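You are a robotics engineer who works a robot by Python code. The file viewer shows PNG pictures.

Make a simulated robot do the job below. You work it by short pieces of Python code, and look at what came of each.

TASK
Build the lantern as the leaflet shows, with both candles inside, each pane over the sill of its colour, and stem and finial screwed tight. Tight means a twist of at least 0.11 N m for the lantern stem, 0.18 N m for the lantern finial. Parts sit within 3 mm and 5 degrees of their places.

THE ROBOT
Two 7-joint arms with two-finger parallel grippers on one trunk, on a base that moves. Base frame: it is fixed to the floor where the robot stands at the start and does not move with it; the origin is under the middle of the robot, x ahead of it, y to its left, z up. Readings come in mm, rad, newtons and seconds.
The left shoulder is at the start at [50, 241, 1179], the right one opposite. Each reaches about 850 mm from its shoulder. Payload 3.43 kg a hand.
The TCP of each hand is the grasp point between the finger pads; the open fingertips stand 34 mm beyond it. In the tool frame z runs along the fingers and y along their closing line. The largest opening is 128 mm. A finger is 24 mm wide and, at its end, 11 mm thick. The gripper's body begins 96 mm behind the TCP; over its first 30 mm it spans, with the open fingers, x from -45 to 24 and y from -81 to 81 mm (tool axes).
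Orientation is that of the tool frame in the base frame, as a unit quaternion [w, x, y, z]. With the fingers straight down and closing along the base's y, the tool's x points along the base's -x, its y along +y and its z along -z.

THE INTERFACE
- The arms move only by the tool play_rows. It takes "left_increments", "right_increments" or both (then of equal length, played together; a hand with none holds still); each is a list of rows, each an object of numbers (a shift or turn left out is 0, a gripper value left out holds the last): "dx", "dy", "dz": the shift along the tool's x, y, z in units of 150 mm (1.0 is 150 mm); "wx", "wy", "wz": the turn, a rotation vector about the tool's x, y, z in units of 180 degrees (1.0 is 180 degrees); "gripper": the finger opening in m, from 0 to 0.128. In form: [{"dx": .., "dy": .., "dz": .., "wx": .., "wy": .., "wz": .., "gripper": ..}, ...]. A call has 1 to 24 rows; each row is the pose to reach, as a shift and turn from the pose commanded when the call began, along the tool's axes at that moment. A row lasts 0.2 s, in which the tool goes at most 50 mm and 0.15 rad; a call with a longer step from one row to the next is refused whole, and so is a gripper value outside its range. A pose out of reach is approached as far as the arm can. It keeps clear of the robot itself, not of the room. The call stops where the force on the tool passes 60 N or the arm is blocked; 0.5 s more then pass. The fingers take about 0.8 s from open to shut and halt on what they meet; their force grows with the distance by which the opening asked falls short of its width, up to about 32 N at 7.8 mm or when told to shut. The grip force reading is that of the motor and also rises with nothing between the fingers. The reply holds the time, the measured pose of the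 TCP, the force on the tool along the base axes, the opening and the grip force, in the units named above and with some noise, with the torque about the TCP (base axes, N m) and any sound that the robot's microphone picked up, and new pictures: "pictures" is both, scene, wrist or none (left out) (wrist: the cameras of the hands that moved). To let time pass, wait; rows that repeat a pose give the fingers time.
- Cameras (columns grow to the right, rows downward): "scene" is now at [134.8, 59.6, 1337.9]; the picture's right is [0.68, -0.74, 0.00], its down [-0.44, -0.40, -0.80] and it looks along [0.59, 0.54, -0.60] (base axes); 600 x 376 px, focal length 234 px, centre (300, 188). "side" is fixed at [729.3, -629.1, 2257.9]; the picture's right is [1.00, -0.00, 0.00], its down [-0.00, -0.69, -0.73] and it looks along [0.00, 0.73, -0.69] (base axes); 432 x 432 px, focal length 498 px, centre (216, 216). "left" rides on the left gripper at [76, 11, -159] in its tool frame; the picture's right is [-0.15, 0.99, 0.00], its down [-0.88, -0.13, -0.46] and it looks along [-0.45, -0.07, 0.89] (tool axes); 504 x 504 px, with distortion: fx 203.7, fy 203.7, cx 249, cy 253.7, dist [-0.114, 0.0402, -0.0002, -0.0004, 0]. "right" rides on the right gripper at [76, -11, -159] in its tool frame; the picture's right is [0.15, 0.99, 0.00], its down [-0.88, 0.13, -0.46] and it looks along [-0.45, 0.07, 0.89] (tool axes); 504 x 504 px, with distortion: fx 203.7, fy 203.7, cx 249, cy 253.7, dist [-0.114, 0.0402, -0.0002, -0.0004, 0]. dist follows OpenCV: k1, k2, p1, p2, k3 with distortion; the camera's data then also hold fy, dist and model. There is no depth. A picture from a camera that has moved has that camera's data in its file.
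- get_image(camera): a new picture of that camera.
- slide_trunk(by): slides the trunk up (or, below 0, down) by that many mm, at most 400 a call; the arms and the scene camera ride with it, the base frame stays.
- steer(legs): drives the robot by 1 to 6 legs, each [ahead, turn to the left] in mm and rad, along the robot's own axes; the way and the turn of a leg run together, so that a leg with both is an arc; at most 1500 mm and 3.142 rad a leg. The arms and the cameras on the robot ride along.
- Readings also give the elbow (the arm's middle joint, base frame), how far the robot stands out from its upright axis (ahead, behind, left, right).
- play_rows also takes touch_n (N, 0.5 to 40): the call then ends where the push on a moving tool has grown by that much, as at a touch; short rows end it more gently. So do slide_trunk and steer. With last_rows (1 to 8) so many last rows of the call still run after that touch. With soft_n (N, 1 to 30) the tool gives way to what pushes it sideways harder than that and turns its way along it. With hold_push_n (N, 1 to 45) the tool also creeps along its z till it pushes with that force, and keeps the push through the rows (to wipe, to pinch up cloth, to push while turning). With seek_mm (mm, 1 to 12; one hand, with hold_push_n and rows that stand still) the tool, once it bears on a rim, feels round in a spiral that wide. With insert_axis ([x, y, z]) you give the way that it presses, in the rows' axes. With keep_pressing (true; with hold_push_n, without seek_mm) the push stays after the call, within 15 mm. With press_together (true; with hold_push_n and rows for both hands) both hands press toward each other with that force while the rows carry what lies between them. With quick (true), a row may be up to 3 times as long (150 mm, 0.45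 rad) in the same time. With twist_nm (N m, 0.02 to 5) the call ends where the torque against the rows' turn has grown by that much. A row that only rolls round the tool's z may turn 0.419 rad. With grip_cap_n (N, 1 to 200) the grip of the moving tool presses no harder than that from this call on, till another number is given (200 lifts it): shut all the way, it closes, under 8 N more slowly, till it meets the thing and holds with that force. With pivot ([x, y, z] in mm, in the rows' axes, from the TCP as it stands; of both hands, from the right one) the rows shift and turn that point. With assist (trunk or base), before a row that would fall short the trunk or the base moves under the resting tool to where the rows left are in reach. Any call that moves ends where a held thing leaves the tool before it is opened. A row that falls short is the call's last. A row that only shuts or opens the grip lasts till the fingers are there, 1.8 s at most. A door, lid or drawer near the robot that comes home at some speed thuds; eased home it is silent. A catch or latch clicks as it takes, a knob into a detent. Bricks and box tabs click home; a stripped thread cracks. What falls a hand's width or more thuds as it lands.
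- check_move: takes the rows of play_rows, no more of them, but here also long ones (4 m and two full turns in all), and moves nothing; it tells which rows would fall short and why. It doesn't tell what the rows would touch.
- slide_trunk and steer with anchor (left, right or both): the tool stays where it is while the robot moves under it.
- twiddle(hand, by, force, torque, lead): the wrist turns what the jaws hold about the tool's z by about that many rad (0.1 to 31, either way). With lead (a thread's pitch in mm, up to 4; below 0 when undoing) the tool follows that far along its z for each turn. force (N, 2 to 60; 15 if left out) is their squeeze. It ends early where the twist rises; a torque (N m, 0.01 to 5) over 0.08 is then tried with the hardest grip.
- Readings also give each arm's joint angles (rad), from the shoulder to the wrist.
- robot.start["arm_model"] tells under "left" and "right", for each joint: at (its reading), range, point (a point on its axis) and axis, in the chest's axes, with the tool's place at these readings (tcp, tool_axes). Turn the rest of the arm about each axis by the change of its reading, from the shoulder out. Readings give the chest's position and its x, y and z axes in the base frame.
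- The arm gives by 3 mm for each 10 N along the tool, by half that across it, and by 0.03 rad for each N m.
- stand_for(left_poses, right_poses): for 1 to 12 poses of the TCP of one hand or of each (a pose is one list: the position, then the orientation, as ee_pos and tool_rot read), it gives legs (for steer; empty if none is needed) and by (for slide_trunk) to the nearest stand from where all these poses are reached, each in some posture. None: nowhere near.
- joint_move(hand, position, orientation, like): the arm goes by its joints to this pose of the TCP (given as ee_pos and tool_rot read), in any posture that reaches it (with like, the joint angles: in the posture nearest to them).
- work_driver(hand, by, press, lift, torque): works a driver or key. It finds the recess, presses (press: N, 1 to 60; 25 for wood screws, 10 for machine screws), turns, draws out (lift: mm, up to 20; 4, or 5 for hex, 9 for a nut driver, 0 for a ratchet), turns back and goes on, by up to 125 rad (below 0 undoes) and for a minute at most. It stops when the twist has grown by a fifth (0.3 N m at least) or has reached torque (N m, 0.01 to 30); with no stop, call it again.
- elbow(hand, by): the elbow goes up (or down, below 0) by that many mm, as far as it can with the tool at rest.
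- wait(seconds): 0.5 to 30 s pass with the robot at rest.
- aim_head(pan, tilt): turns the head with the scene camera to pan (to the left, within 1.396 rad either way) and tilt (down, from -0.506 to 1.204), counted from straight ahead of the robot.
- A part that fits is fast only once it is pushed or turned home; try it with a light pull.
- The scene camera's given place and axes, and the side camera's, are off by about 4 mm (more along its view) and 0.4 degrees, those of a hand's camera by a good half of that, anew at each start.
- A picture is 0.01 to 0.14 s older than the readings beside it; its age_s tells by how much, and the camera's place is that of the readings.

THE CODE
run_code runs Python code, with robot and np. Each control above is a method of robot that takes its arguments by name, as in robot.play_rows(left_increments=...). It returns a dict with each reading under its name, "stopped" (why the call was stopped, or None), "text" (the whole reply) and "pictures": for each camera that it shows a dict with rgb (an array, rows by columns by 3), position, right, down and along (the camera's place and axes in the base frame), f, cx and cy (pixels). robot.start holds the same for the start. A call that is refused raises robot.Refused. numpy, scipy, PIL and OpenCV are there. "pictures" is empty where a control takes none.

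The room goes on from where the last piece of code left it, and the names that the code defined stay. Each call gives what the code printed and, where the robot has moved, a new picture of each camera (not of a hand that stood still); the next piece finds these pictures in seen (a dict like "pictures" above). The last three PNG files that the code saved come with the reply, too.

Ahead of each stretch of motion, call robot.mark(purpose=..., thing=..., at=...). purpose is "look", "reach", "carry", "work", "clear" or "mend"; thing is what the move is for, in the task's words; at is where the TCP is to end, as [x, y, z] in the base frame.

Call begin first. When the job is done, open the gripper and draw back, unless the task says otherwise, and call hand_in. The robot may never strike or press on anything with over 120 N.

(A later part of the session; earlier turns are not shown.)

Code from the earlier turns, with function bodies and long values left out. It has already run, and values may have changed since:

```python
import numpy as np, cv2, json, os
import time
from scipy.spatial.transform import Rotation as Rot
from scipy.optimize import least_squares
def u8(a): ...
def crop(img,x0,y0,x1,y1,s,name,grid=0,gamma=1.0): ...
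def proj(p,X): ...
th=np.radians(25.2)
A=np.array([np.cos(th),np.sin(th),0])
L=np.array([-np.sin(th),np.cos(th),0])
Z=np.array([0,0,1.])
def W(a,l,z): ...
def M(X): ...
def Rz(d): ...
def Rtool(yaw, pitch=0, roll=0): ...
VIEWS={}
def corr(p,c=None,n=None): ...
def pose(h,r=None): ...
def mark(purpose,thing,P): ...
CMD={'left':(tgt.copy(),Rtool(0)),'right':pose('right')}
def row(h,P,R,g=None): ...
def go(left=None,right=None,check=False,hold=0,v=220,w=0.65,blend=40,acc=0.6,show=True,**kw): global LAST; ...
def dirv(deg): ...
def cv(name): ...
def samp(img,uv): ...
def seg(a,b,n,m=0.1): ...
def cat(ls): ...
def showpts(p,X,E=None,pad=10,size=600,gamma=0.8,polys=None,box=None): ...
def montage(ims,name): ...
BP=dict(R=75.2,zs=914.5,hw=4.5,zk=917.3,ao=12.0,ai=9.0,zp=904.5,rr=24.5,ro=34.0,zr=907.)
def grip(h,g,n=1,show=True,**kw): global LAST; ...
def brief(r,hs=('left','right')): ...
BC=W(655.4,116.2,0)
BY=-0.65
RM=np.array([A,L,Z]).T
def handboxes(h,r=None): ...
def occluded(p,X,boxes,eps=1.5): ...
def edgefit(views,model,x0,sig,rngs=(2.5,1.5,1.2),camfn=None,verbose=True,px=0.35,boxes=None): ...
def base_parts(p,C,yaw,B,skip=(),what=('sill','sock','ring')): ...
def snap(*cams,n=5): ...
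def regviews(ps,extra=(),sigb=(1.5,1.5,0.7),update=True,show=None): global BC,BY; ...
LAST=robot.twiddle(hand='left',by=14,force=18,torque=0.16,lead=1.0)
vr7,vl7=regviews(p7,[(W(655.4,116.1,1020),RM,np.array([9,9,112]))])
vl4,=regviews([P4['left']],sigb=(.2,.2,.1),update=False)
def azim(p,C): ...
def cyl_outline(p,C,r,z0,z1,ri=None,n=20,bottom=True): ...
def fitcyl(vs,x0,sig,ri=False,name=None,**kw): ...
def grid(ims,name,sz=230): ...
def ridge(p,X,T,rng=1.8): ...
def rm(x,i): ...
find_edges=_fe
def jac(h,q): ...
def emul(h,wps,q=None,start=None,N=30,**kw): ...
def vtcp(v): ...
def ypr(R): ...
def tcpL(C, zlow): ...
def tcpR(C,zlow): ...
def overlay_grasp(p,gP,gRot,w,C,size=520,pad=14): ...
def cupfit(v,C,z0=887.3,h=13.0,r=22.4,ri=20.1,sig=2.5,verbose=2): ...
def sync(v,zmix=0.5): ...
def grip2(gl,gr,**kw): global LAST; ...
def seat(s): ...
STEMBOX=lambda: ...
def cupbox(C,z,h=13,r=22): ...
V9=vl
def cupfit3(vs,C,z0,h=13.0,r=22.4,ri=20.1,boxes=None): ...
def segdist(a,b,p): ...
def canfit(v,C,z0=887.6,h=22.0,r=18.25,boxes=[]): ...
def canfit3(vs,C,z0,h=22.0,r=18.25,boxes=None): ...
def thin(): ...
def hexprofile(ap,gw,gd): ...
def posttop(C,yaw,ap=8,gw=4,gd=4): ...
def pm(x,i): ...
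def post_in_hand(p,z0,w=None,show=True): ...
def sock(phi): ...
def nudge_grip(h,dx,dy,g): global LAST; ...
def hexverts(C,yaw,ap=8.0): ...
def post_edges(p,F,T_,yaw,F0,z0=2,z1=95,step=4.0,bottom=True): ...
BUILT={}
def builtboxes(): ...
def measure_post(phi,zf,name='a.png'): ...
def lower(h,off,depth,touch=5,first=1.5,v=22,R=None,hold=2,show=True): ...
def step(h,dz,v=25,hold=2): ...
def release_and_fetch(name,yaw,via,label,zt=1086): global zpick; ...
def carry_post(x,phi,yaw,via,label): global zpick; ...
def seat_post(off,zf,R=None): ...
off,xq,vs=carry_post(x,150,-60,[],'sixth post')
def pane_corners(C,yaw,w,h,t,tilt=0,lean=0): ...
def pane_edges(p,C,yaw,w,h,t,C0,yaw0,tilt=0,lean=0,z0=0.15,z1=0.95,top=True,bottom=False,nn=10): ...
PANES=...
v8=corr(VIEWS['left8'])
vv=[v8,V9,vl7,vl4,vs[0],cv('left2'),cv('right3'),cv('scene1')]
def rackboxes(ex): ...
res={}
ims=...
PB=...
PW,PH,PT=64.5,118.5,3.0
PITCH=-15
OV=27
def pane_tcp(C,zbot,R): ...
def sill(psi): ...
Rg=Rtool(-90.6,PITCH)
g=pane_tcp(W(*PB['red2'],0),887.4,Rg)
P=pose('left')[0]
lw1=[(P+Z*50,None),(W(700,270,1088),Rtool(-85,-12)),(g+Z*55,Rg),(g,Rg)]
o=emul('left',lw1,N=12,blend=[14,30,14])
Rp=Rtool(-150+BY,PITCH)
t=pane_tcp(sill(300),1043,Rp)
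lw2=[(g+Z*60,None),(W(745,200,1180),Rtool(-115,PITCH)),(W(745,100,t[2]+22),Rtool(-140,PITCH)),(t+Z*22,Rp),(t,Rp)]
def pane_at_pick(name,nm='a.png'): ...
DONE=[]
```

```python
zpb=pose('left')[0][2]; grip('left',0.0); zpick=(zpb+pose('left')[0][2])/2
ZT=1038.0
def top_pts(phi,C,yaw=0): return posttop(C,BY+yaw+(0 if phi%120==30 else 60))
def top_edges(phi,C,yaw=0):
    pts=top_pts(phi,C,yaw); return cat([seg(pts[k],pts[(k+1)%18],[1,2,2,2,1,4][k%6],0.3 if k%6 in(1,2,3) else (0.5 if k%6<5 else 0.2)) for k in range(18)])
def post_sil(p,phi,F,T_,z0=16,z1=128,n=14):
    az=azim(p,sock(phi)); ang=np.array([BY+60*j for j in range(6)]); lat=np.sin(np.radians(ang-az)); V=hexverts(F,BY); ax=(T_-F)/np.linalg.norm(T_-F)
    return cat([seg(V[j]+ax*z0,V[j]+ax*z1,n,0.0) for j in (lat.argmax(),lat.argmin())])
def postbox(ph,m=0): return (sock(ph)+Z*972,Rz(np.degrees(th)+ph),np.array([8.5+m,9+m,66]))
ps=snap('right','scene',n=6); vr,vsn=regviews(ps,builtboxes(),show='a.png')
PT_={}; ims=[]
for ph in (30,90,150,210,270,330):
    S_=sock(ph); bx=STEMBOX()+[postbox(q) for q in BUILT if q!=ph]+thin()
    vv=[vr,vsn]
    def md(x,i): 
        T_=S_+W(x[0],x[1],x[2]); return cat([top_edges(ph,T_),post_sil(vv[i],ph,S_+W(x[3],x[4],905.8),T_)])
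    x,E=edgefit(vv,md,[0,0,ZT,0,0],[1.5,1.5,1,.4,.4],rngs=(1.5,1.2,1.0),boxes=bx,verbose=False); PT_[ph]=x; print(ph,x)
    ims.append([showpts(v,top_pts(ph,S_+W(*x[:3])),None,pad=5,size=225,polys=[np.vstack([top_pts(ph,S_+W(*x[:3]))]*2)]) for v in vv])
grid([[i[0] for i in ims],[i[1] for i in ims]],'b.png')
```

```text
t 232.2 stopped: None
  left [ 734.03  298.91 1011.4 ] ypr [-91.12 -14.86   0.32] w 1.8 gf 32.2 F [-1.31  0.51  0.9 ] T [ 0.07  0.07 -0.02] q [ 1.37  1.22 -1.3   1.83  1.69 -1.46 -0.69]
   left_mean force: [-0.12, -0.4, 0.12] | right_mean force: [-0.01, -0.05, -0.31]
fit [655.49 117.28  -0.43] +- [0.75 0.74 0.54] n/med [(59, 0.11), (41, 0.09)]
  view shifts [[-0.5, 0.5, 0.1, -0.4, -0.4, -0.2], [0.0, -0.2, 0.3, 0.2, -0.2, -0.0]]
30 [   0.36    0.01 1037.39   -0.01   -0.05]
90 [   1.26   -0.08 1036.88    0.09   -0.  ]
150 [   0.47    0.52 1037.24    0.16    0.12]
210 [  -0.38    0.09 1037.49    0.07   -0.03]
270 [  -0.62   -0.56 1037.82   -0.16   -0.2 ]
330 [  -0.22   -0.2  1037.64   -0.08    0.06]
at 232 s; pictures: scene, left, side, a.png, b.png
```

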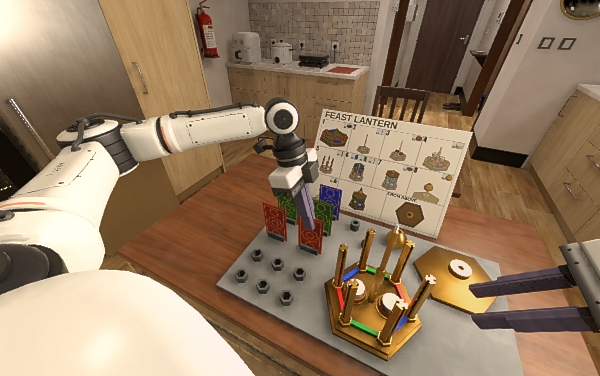

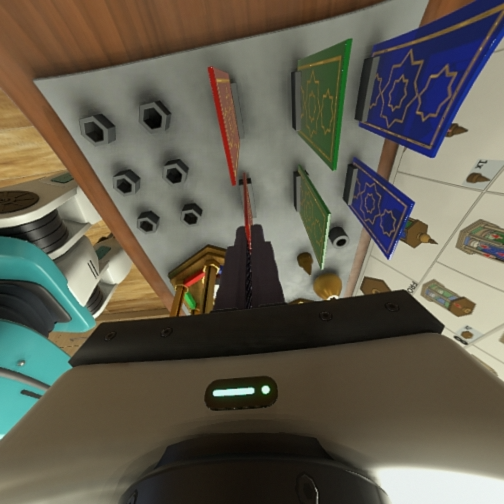

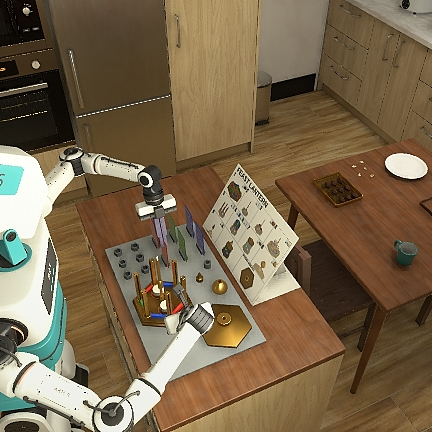

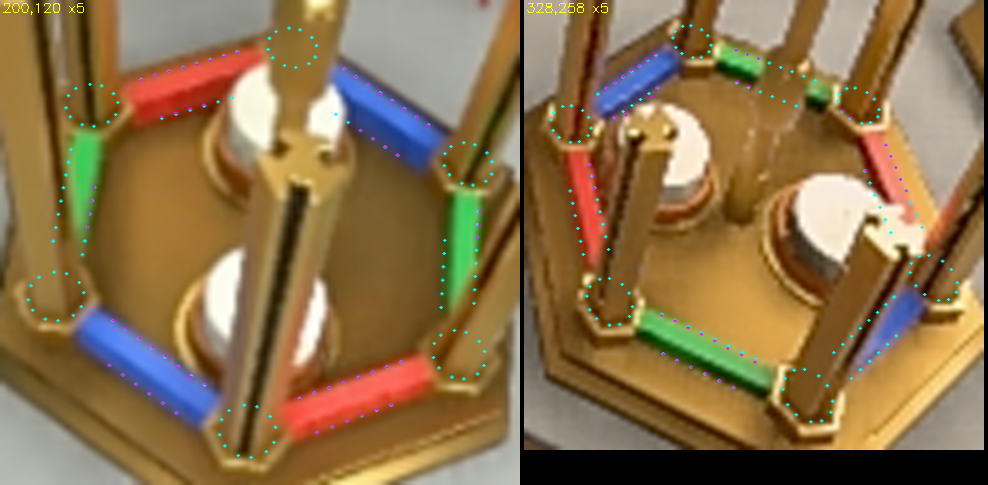

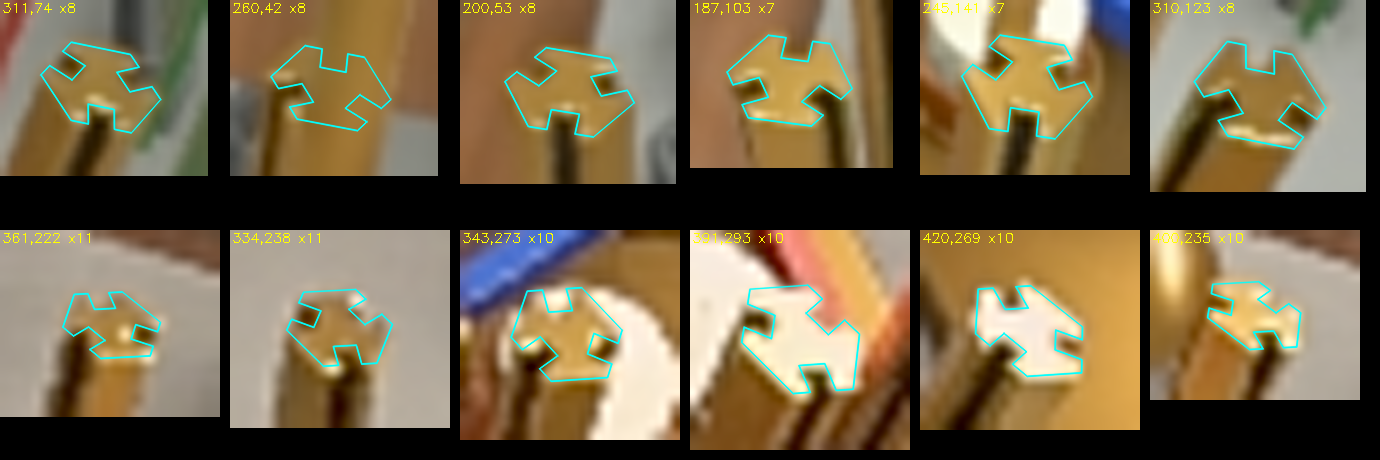

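```python
ZT=1037.5
PTOP={ph:np.clip(PT_[ph][:2],-0.5,0.5)*0.7 for ph in PT_}
PANEIN={}
def paneboxes(): return [(sill(ps_)+Z*977,Rz(np.degrees(th)+BY+ps_),np.array([2,32,59.5])) for ps_ in PANEIN]
def carry_pane(psi,yaw,via,label,du,zb=1043.0):
    global HELD
    Rp=Rtool(yaw+BY,PITCH); u=dirv(yaw+BY+180); p0=CMD['left'][0].copy()
    t=pane_tcp(sill(psi)-u*du,zb,Rp); t[2]=p0[2]+(zb-887.4); zc=t[2]+20
    y0=ypr(CMD['left'][1])[0]; n=len(via)
    lw=[(p0+Z*45,None)]+[(W(a,l,zc if z is None else z),Rtool(y0+(yaw+BY-y0)*f,PITCH)) for a,l,z,f in via]+[(t+Z*20,Rp),(t,Rp)]
    o=emul('left',lw,N=12); print('emul end',o[-1][0],'err',round(max(e[3] for e in o),1),'j6',round(min(e[0][5] for e in o),2))
    mark('carry',label,t-Z*(zb-917.8))
    go(left=lw,v=170,w=0.55,blend=[20]+[35]*n+[10],hold=1); HELD=dict(psi=psi,du=du,yaw=yaw)
def measure_pane(name='a.png',cams=('left','right','scene')):
    psi=HELD['psi']; ps=snap(*cams,n=6); v0=[corr(p) for p in ps]; P,R=vtcp(v0[0])
    zb=887.4+pose('left')[0][2]-zpick; u_=R@Rot.from_euler('y',-PITCH,degrees=True).as_matrix()   # upright tool axes
    tip=P+R@np.array([0,0,34.]); C0=tip+u_[:,0]*HELD['du']+u_[:,2]*(tip[2]-zb); n=dirv(BY+psi); u=dirv(BY+psi+90)
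    ny=u_[:,1]*np.sign(u_[:,1]@n); yaw0=np.degrees(np.arctan2(ny@L,ny@A)); yaw0=psi+(yaw0-psi+180)%360-180; up=-u_[:,2]
    held=(C0+Z*60,Rz(np.degrees(th)+yaw0),np.array([1.8,32,59])); phs=(30,90,150,210,270,330); fixed=STEMBOX()+paneboxes()+[cupbox(seat(1),906,25,19),cupbox(seat(-1),906,25,19)]
    hands=thin(); cam=lambda x,i: corr(v0[i],np.zeros(6),x[18+6*i:24+6*i])
    def parts(x,i):
        ls=[top_edges(ph,sock(ph)+W(x[6+2*k],x[7+2*k],ZT)) for k,ph in enumerate(phs)]
        return ls+[base_parts(v0[i],BC,BY,BP,what=('sill',)),pane_edges(v0[i],sill(psi)+n*x[0]+u*x[1]+Z*x[2],BY+psi+x[3],PW,PH,PT,C0,yaw0,x[4]/100,x[5]/100,z0=0.03,z1=0.72,top=False,bottom=True,nn=14)]
    d0=C0-sill(psi); x0=[d0@n,d0@u,zb,yaw0-BY-psi,up@u*100,up@n*100]+[c for ph in phs for c in PTOP[ph]]+[0]*6*len(v0)
    sig=[2,2,1.0,.35,.6,.5]+[.45]*12+[1,1,1,1.5,1.5,1.5]*len(v0)
    masks=[]
    for i,v in enumerate(v0):
        pa=parts(np.array(x0),i); m=[]
        for k,(X,T) in enumerate(pa):
            bx=hands+fixed+[postbox(q,0.5) for j,q in enumerate(phs) if j!=k]+([held] if k<7 else [])
            m.append(~occluded(v,X,bx))
        masks.append(np.concatenate(m)); v['boxes']=[]
    def md(x,i): X,T=cat(parts(x,i)); return X[masks[i]],T[masks[i]]
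    x,E=edgefit(v0,md,x0,sig,rngs=(2.2,1.3,0.9),camfn=cam,verbose=6,px=0.3)
    pa,pb=(psi-30)%360,(psi+30)%360; da,db=[W(*x[6+2*phs.index(q):8+2*phs.index(q)],0) for q in(pa,pb)]
    en=x[0]-(da+db)@n/2; eu=x[1]-(da+db)@u/2; ey=x[3]-np.degrees(-(db-da)@n/75)
    print('by tcp',np.round(x0[:6],2),'posts n',round(da@n,2),round(db@n,2),'u',round(da@u,2),round(db@u,2)); print('ERR normal %.2f along %.2f yaw %.2f  z %.1f tilt %.2f lean %.2f'%(en,eu,ey,x[2],x[4],x[5]))
    ims=[]; c,_,_,_=pane_corners(sill(psi)+n*x[0]+u*x[1]+Z*x[2],BY+psi+x[3],PW,PH,PT,x[4]/100,x[5]/100)
    polys=[[c(1,1,0),c(1,-1,0),c(-1,-1,0),c(-1,1,0),c(1,1,0)]]+[[c(s,k,0),c(s,k,.2)] for s in(1,-1) for k in(1,-1)]+[np.vstack([top_pts(q,sock(q)+d+Z*ZT)]*2) for q,d in((pa,da),(pb,db))]
    for i in range(len(v0)):
        v=cam(x,i); X=np.vstack([np.array(p_) for p_ in polys]); im=showpts(v,X,None,pad=4,size=620 if i==0 else 470,polys=polys)
        if i==0: ims.append(showpts(v,X,None,pad=4,size=620,polys=[[X[0],X[0]]]))
        ims.append(im)
    montage(ims,name); return dict(off=M(n*en+u*eu)[:2],ey=ey,z=x[2],tilt=x[4],lean=x[5],x=x,views=[cam(x,i) for i in range(len(v0))])
carry_pane(300,-150,[(742,245,None,0.25),(748,120,None,0.75)],'first red pane',2.0)
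t0=time.time(); m=measure_pane(); print(time.time()-t0)
```

```text
emul end [ 1.69  0.36 -1.22  1.28  1.85 -1.92 -1.28] err 0.0 j6 -1.96
t 235.9 stopped: None
  left [ 692.04   63.82 1166.6 ] ypr [-150.84  -14.75    0.05] w 1.8 gf 32.2 F [-0.59  0.16 -1.  ] T [-0.01 -0.03 -0.01] q [ 1.8   0.39 -1.41  1.3   1.98 -1.81 -1.32]
fit [  -1.3    -3.23 1043.56   -0.61   -0.49   -0.4 ] +- [0.22 0.29 0.45 0.19 0.37 0.29] n/med [(233, 0.2), (210, 0.15), (264, 0.15)]
by tcp [  -1.03   -1.57 1042.6    -0.4    -0.41   -0.09] posts n 0.18 0.21 u -0.53 0.04
ERR normal -1.50 along -2.99 yaw -0.59  z 1043.6 tilt -0.49 lean -0.40
50.5515673160553
at 236 s; pictures: scene, left, side, a.png
```

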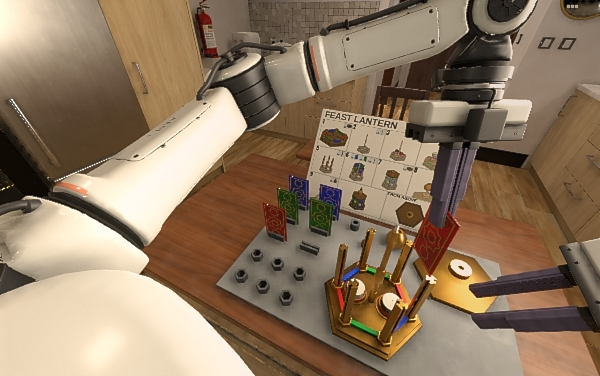

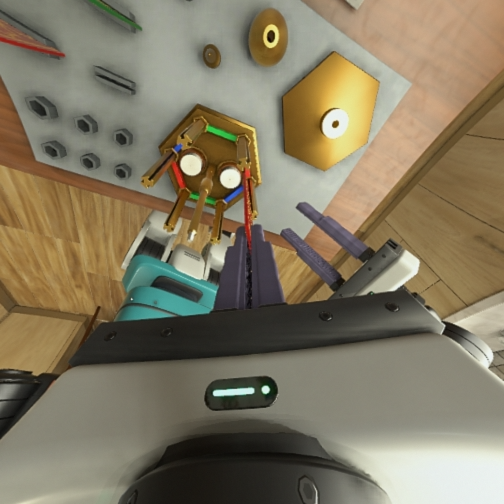

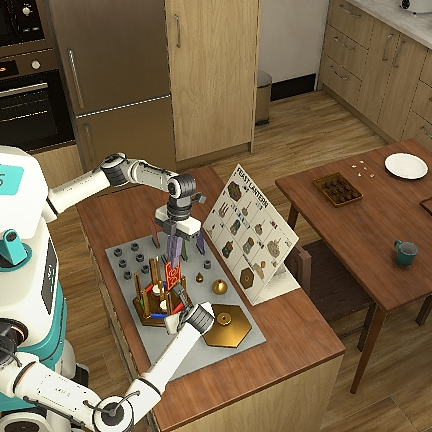

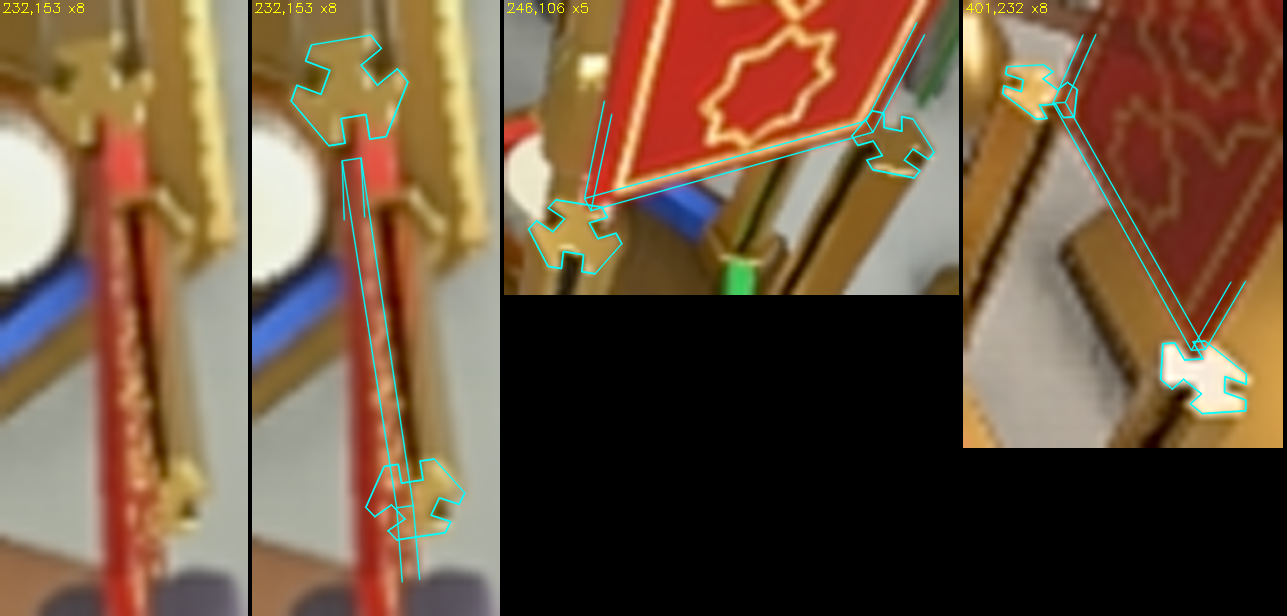

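```python
def adjust_pose(m,k=1.0,ka=0.7):
    psi=HELD['psi']; n=dirv(BY+psi); u=dirv(BY+psi+90); P,R=CMD['left']
    piv=P+R@np.array([0,0,34.])-Z*(PH-OV)
    dR=Rot.from_rotvec(-ka*(Z*np.radians(m['ey'])+np.cross(Z,u)*m['tilt']/100+np.cross(Z,n)*m['lean']/100)).as_matrix()
    return piv+dR@(P-piv)-k*W(m['off'][0],m['off'][1],0),dR@R
P_,R_=adjust_pose(m,0.95)
go(left=[(P_-Z*1.0,R_),(P_-Z*3.5,None)],v=12,blend=0.7,acc=0.2,hold=2)
m=measure_pane()
```

```text
t 237.2 stopped: None
  left [ 695.93   61.99 1163.  ] ypr [-150.23  -14.6     0.18] w 1.8 gf 32.1 F [-0.03 -0.54 -0.3 ] T [ 0.01 -0.02 -0.02] q [ 1.8   0.39 -1.41  1.28  1.97 -1.81 -1.33]
   left_mean force: [-0.04, 0.01, 0.0] | right_mean force: [0.1, -0.19, 0.06]
fit [   1.92    0.3  1039.74   -0.13   -0.47   -0.38] +- [0.22 0.29 0.45 0.19 0.37 0.3 ] n/med [(225, 0.2), (198, 0.13), (269, 0.17)]
by tcp [   3.01    1.94 1039.      0.11   -0.42   -0.08] posts n 0.13 0.33 u -0.51 0.11
ERR normal 1.68 along 0.50 yaw 0.03  z 1039.7 tilt -0.47 lean -0.38
at 237 s; pictures: scene, left, side, a.png
```

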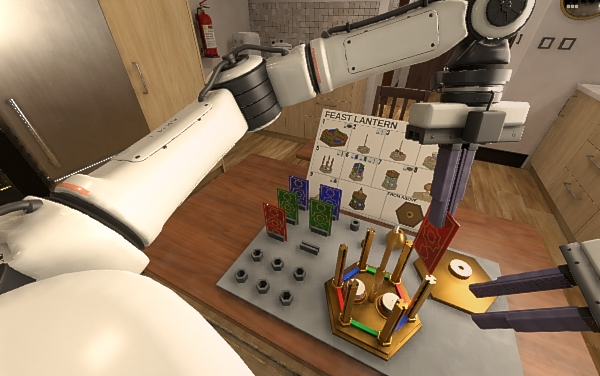

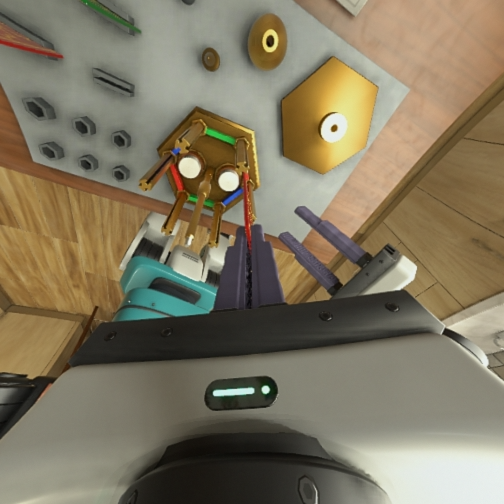

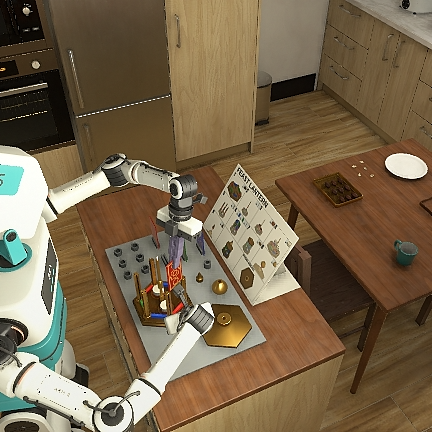

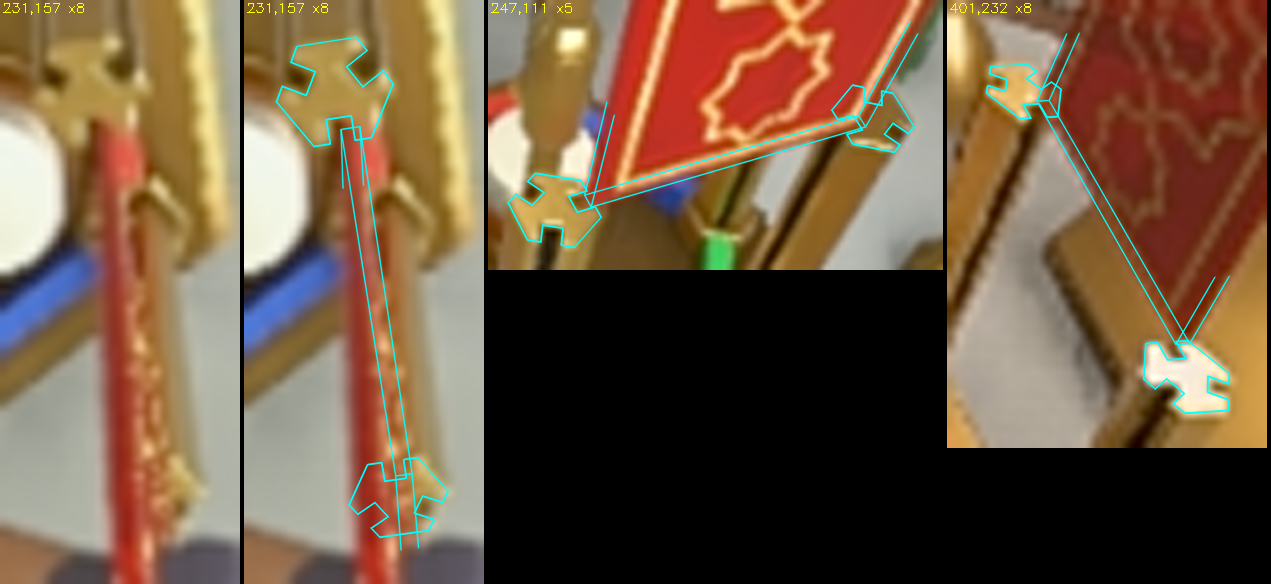

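```python
def creep(off,dz,n=4,hold=1,R=None,**kw):
    global LAST
    P,R_=CMD['left']; R=R_ if R is None else R; d=W(-off[0],-off[1],dz)
    fr=[1-(1-(i+1)/n)**2 for i in range(n)]+[1.0]*hold
    LAST=robot.play_rows(left_increments=[row('left',P+d*f,R) for f in fr],**kw)
    CMD['left']=(P+d,R) if not LAST['stopped'] else (pose('left')[0],R); brief(LAST,('left',))
creep(m['off']*0.85,-0.5)
m=measure_pane()
```

```text
t 238.3 stopped: None
  left [ 695.91   62.66 1161.1 ] ypr [-150.23  -14.6     0.18] w 1.8 gf 32.5 F [-0.43 -0.68 -0.3 ] T [ 0.03 -0.    0.  ] q [ 1.8   0.39 -1.41  1.29  1.97 -1.81 -1.32]
fit [   2.14    1.27 1037.42    0.19   -0.42   -0.08] +- [0.26 0.41 0.55 0.25 0.5  0.36] n/med [(217, 0.27), (174, 0.16), (263, 0.18)]
by tcp [   3.34    1.48 1037.1     0.14   -0.48   -0.11] posts n -0.06 0.16 u -0.66 -0.01
ERR normal 2.09 along 1.60 yaw 0.37  z 1037.4 tilt -0.42 lean -0.08
at 238 s; pictures: scene, side, a.png
```

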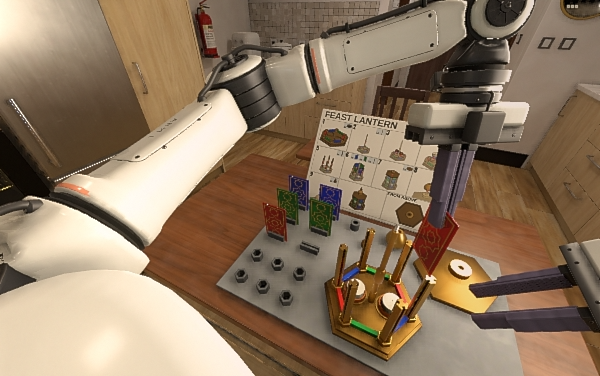

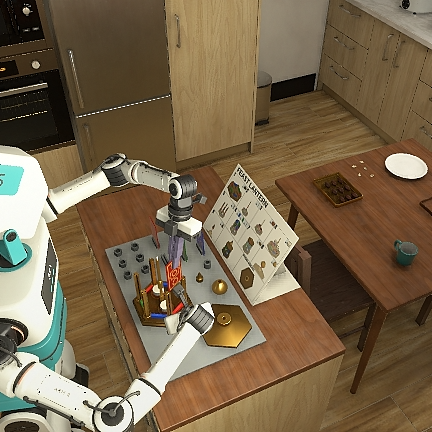

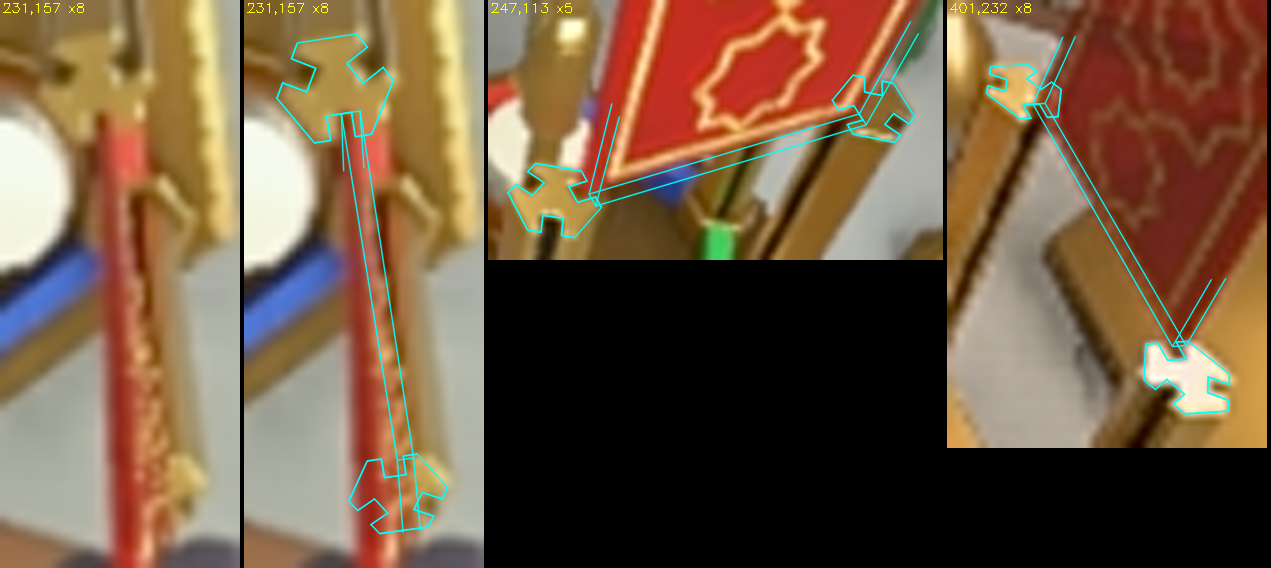

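```python
def rectify(p,c,s,res=0.25,mar=3):
    us=np.arange(-PW/2-mar,PW/2+mar+1e-6,res); zs=np.arange(-mar,PH+mar+1e-6,res); U,Zz=np.meshgrid(us,zs)
    o=c(s,0,0); eu=(c(s,1,0)-o)/(PW/2); ez=(c(s,0,1)-o)/PH
    X=o+U[...,None]*eu+Zz[...,None]*ez; return samp(p['rgb'],proj(p,X)),us,zs
ims=[]
for v,k in ((v8,'red2'),(v8,'blue2'),(V9,'red2')):
    a,l,yw,w_,h_,ln=res[k]; C0=W(a,l,887.4); v=dict(v,boxes=[])
    def md(x,i): return pane_edges(v,W(x[0],x[1],x[2]),x[3],PW,PH,PT,C0,-0.5,lean=x[4],nn=20,z0=0.03)
    x,E=edgefit([v],md,[a,l,887.4,yw,ln],[1.5,1.5,1.5,1,.01],rngs=(3,1.5,1.0))
    c,_,_,_=pane_corners(W(*x[:3]),x[3],PW,PH,PT,0,x[4]); s=1 if (v['position']-C0)@A>0 else -1
    T,us,zs=rectify(v,c,s); ims.append(u8(T[::-1]))
psi=300; x=m['x']; n=dirv(BY+psi); u=dirv(BY+psi+90)
c,_,_,_=pane_corners(sill(psi)+n*2+u*(-1.5)+Z*1039.5,BY+psi,PW,PH,PT,0,0)
for v,s in ((m['views'][1],1),(m['views'][2],-1)): ims.append(u8(rectify(v,c,s)[0][::-1]))
montage(ims,'a.png')
```

```text
fit [733.11 292.39 887.85  -0.77  -0.03] +- [0.56 0.19 0.71 0.56 0.01] n/med [(47, 0.12)]
fit [872.74 290.5  887.38  -0.79  -0.03] +- [0.51 0.3  0.81 0.43 0.  ] n/med [(43, 0.11)]
fit [732.29 291.58 887.4   -0.76  -0.03] +- [0.99 0.28 1.26 0.8  0.01] n/med [(23, 0.01)]
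at 238 s; pictures: a.png
```

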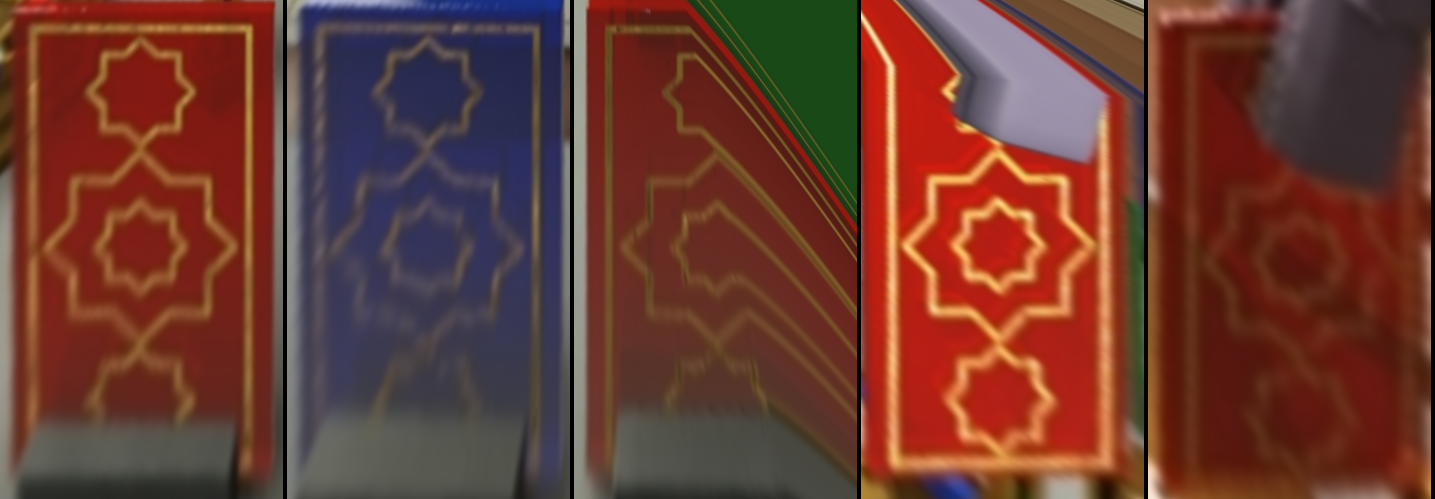

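```python
PH=119.0
def star(cz,R):
    an=np.arange(17)*np.pi/8; r=np.where(np.arange(17)%2==0,R,R*0.765); return np.stack([r*np.sin(an),cz+r*np.cos(an)],1)
def pattern():
    ls=[]; z=PH/2
    def add(pl,n,m):
        for a,b in zip(pl[:-1],pl[1:]): ls.append(seg(np.array([0,*a]),np.array([0,*b]),n,m))
    add(np.array([[-27,z-54.3],[27,z-54.3]]),10,.08); add(np.array([[-27,z-54.3],[-27,z+30]]),14,.05); add(np.array([[27,z-54.3],[27,z+30]]),14,.05)
    add(star(z,24),1,.5); add(star(z,11.3),1,.5); add(star(z-38.6,13.2),1,.5)
    return cat(ls)
PAT=pattern(); PHS=(30,90,150,210,270,330)
def ridge_resp(p,uv,n):
    f=lambda o: samp(p['rgb'],uv+n*o).mean(-1); return 2*f(0)-f(1.5)-f(-1.5)
def normals(p,X,T):
    t=proj(p,X+T*0.5)-proj(p,X-T*0.5); t/=np.linalg.norm(t,axis=1,keepdims=True)+1e-9; return np.stack([-t[:,1],t[:,0]],1)
def best_shift(p,X,T,kind,rng=4,st=0.5):
    uv=proj(p,X); n=normals(p,X,T); g=np.arange(-rng,rng+.01,st); D=np.stack(np.meshgrid(g,g),-1).reshape(-1,1,2)
    if kind: sc=np.clip(ridge_resp(p,uv+D,n),-20,60).mean(1)
    else: sc=np.minimum(np.linalg.norm(samp(p['rgb'],uv+D+n*.6)-samp(p['rgb'],uv+D-n*.6),axis=-1),45).mean(1)
    sc=sc*np.exp(-0.5*(D[:,0]**2).sum(1)/(2.5*rng)**2); return D[sc.argmax(),0]
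def shifted(p,d): q=dict(p); q['cx']=p['cx']+d[0]; q['cy']=p['cy']+d[1]; return q
def measure_pane(name='a.png',cams=('left','right','scene'),ps=None):
    psi=HELD['psi']; ps=ps or snap(*cams,n=6); v0=[corr(p) for p in ps]; P,R=vtcp(v0[0])
    zb=887.4+(pose('left')[0][2]+P[2])/2-zpick; u_=R@Rot.from_euler('y',-PITCH,degrees=True).as_matrix()
    tip=P+R@np.array([0,0,34.]); C0=tip+u_[:,0]*HELD['du']+u_[:,2]*(tip[2]-zb); n=dirv(BY+psi); u=dirv(BY+psi+90); F=np.array([n,u,Z]).T
    ny=u_[:,1]*np.sign(u_[:,1]@n); yaw0=np.degrees(np.arctan2(ny@u,ny@n)); up=-u_[:,2]; S0=sill(psi)
    def pframe(x): return S0+F@x[:3], F@Rot.from_rotvec([-x[4]/100,x[5]/100,np.radians(x[3])]).as_matrix()
    d0=C0-S0; x0=np.array([d0@n,d0@u,zb,yaw0,up@u*100,up@n*100]+[c for ph in PHS for c in PTOP[ph]]+[0]*6*len(v0),float)
    sig=np.array([2,2,1.2,.35,.6,.4]+[.4]*12+[1,1,1,1.5,1.5,1.5]*len(v0))
    o0,R0_=pframe(x0); held=(o0+Z*60,R0_,np.array([1.8,32,59])); fixed=STEMBOX()+paneboxes()+[cupbox(seat(1),906,25,19),cupbox(seat(-1),906,25,19)]+thin()
    G=[]  # groups: view, type, local points, tangents, kind
    def world(g,x):
        if g['t']=='pane': o,Rr=pframe(x); return o+g['X']@Rr.T,g['T']@Rr.T
        if g['t']=='base': return g['X'],g['T']
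        k=g['t']; return g['X']+x[6+2*k]*A+x[7+2*k]*L,g['T']
    for i,v in enumerate(v0):
        loc=(v['position']-o0)@R0_; s=np.sign(loc[0]); gs=[]
        for k,ph in enumerate(PHS): X,T=top_edges(ph,sock(ph)+Z*ZT); gs.append(dict(t=k,X=X,T=T,kind=0))
        X,T=base_parts(v,BC,BY,BP,what=('sill',)); gs.append(dict(t='base',X=X,T=T,kind=0))
        if abs(loc[0])/np.linalg.norm(loc-[0,0,30])>0.22: gs.append(dict(t='pane',X=PAT[0]+[s*1.5,0,0],T=PAT[1],kind=1))
        else:
            k=np.sign(loc[1]); e=[seg(np.array([-s*1.5,k*PW/2,3]),np.array([-s*1.5,k*PW/2,100]),24,0),seg(np.array([s*1.5,k*PW/2,0]),np.array([s*1.5,-k*PW/2,0]),14,.1)]
            X,T=cat(e); gs.append(dict(t='pane',X=X,T=T,kind=0))
        for g in gs:
            X,T=world(g,x0); uv=proj(v,X); H_,W_=v['rgb'].shape[:2]
            bx=fixed+[postbox(q,0.5) for j,q in enumerate(PHS) if j!=g['t']]+([held] if g['t']!='pane' else [])
            ok=~occluded(v,X,bx)&(uv[:,0]>6)&(uv[:,0]<W_-6)&(uv[:,1]>6)&(uv[:,1]<H_-6)
            if ok.sum()>=5: g.update(X=g['X'][ok],T=g['T'][ok],i=i); G.append(g)
    cam=lambda x,i: corr(v0[i],np.zeros(6),x[18+6*i:24+6*i]); x=x0.copy()
    for it,rng in enumerate((1.3,1.1,0.9)):
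        cs=[cam(x,i) for i in range(len(v0))]
        if it==0:
            sh=[best_shift(cs[i],*cat([world(g,x) for g in G if g['i']==i and g['t']!='pane']),0,2.5) for i in range(len(v0))]
        for g in G:
            X,T=world(g,x); v=cs[g['i']]
            if it==0: v=shifted(v,best_shift(v,X,T,1) if g['kind'] else (sh[g['i']] if not(g['t']=='pane' and g['i']==0) else (0,0)))
            g['E']=(ridge if g['kind'] else find_edges)(v,X,T,rng)
        def f(x,det=False):
            cs=[cam(x,i) for i in range(len(v0))]; rs=[]
            for g in G:
                e,nn,w=g['E']; d=((proj(cs[g['i']],world(g,x)[0])-e)*nn).sum(1); rs.append(d[w>0] if det else w*d/0.3/(1+(d/0.6)**2)**0.35*0.5)
            return rs if det else np.concatenate(rs+[(x-x0)/sig])
        sol=least_squares(f,x,x_scale=sig); x=sol.x
    cov=np.linalg.inv(sol.jac.T@sol.jac); pa,pb=(psi-30)%360,(psi+30)%360; da,db=[W(*x[6+2*PHS.index(q):8+2*PHS.index(q)],0) for q in(pa,pb)]
    en=x[0]-(da+db)@n/2; eu=x[1]-(da+db)@u/2; ey=x[3]+np.degrees((db-da)@n/75)
    print('by tcp',x0[:6],'fit',x[:6],'+-',np.sqrt(np.diag(cov))[:6],'posts n',round(da@n,2),round(db@n,2),'u',round(da@u,2),round(db@u,2),'pane res',[(g['i'],len(d),round(float(np.median(np.abs(d))),2)) for g,d in zip(G,f(x,True)) if g['t']=='pane' and len(d)])
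    print('ERR normal %.2f along %.2f yaw %.2f  z %.1f tilt %.2f lean %.2f'%(en,eu,ey,x[2],x[4],x[5]))
    o,Rr=pframe(x); c=lambda s,k,z:o+Rr@np.array([s*1.5,k*PW/2,z*PH]); ims=[]
    polys=[[c(1,1,0),c(1,-1,0),c(-1,-1,0),c(-1,1,0),c(1,1,0)]]+[[c(s,k,0),c(s,k,.2)] for s in(1,-1) for k in(1,-1)]+[np.vstack([top_pts(q,sock(q)+d+Z*ZT)]*2) for q,d in((pa,da),(pb,db))]
    if name:
        for i in range(len(v0)):
            v=cam(x,i); X=np.vstack([np.array(p_) for p_ in polys]); im=showpts(v,X,None,pad=4,size=480 if i==0 else 400,polys=polys)
            if i==0: ims.append(showpts(v,X,None,pad=4,size=480,polys=[[X[0],X[0]]]))
            ims.append(im)
        montage(ims,name)
    return dict(off=M(n*en+u*eu)[:2],en=en,eu=eu,ey=ey,z=x[2],tilt=x[4],lean=x[5],x=x,views=[cam(x,i) for i in range(len(v0))],ps=ps,r=LAST,cmd=CMD['left'])
t0=time.time(); m=measure_pane(); print(time.time()-t0)
```

```text
by tcp [   3.34    1.48 1037.88    0.14   -0.48   -0.11] fit [   0.85   -0.42 1038.55    0.04   -0.31   -0.36] +- [0.2  0.27 0.21 0.18 0.33 0.22] posts n 0.17 0.39 u -0.58 0.05 pane res [(0, 29, 0.21), (1, 86, 0.1), (2, 74, 0.11)]
ERR normal 0.57 along -0.16 yaw 0.20  z 1038.5 tilt -0.31 lean -0.36
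17.080517530441284
at 238 s; pictures: a.png
```

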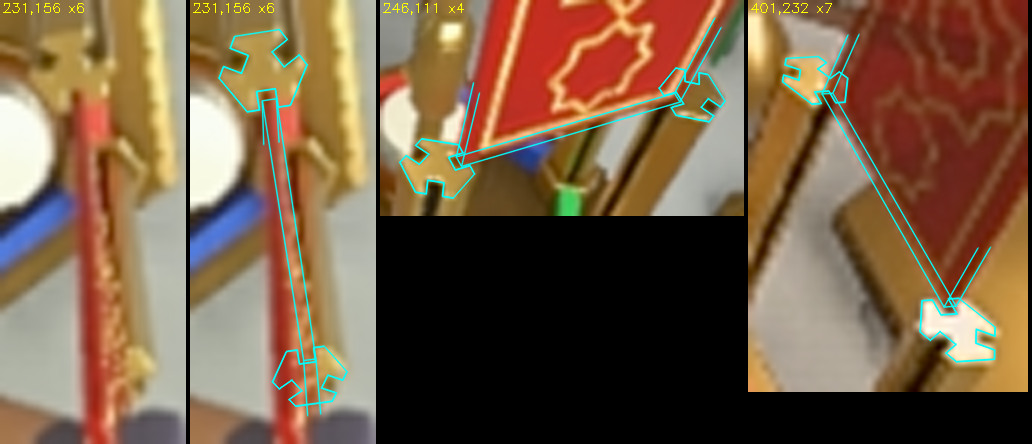

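```python
def enter(m,depth=10,touch=2.0):
    global LAST
    P,R=CMD['left']; d=W(-m['off'][0],-m['off'][1],0); gap=m['z']-ZT
    pts=[d*0.7,d]+[d-Z*z for z in np.concatenate([np.arange(1,gap+3,1.2),np.arange(gap+4,gap+depth+.1,2.5)])]; pts+=[pts[-1]]*2
    LAST=robot.play_rows(left_increments=[row('left',P+p_,R) for p_ in pts],touch_n=touch)
    CMD['left']=(P+pts[-1],R) if not LAST['stopped'] else (pose('left')[0],R); brief(LAST,('left',)); print('pane foot z',round(887.4+pose('left')[0][2]-zpick,1))
enter(m)
m2=measure_pane()
```

```text
t 240.5 stopped: None
  left [ 694.91   63.35 1152.6 ] ypr [-150.23  -14.6     0.18] w 1.8 gf 31.6 F [0.8  0.29 0.3 ] T [-0.    0.02 -0.01] q [ 1.78  0.4  -1.41  1.31  1.96 -1.8  -1.32]
   left_mean force: [0.18, -0.07, 0.0] | right_mean force: [0.09, 0.6, -0.22]
pane foot z 1028.6
by tcp [   1.4     1.8  1028.27    0.16   -0.43   -0.04] fit [   0.25   -0.13 1028.8     0.03   -0.3    -0.32] +- [0.19 0.27 0.21 0.19 0.34 0.22] posts n 0.18 0.3 u -0.52 0.13 pane res [(0, 31, 0.15), (1, 86, 0.09), (2, 72, 0.12)]
ERR normal 0.01 along 0.07 yaw 0.13  z 1028.8 tilt -0.30 lean -0.32
at 241 s; pictures: scene, left, side, a.png
```

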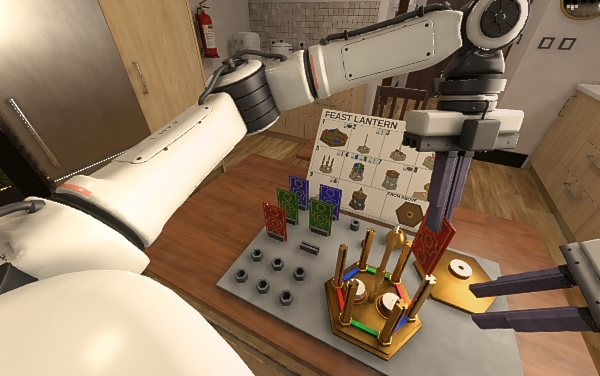

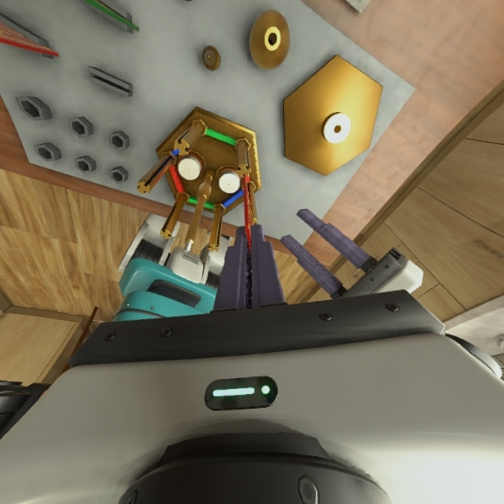

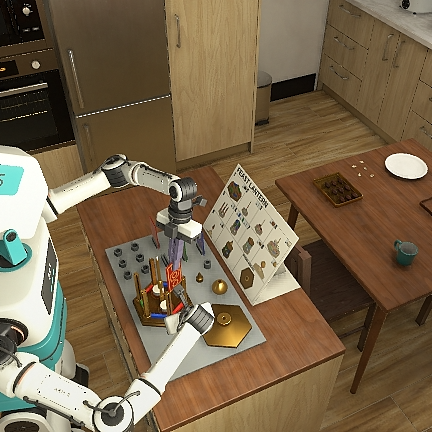

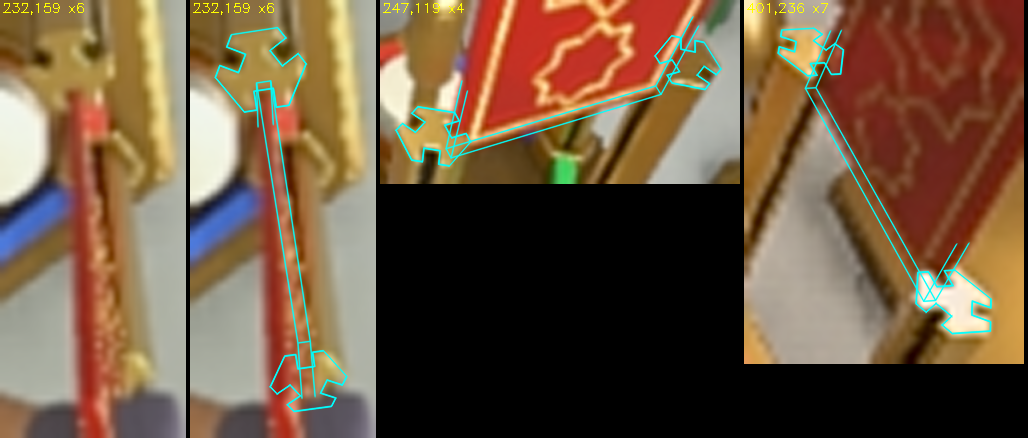

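```python
def slide_pane(zb):
    P=CMD['left'][0]; go(left=[(P-Z*(zb-917.8+4.5),None)],v=30,acc=0.2,touch_n=4.5,hold=1)
    z=887.4+pose('left')[0][2]-zpick; print('pane foot z',round(z,1)); return z
z=slide_pane(m2['z'])
ps=snap('right','scene',n=3)
montage([crop(ps[0]['rgb'],180,40,345,240,3,None),crop(ps[1]['rgb'],320,200,460,365,4,None)],'a.png')
```

```text
t 245.9 stopped: stopped in row 22 (left hand): the force on the tool changed by as much as was asked; the commanded pose now lies on the row's line, as far along as the tool got
  left [ 695.01   64.96 1041.  ] ypr [-150.24  -14.75    0.23] w 1.8 gf 32.0 F [-1.07 -0.16  0.4 ] T [-0.01 -0.   -0.02] q [ 1.58  0.46 -1.48  1.43  1.82 -1.61 -1.33]
   stopped in row 22 (left hand): the force on the tool changed by as much as was asked; the commanded pose now lies on the row's line, as far along as the tool got
pane foot z 917.0
at 246 s; pictures: scene, left, side, a.png
```

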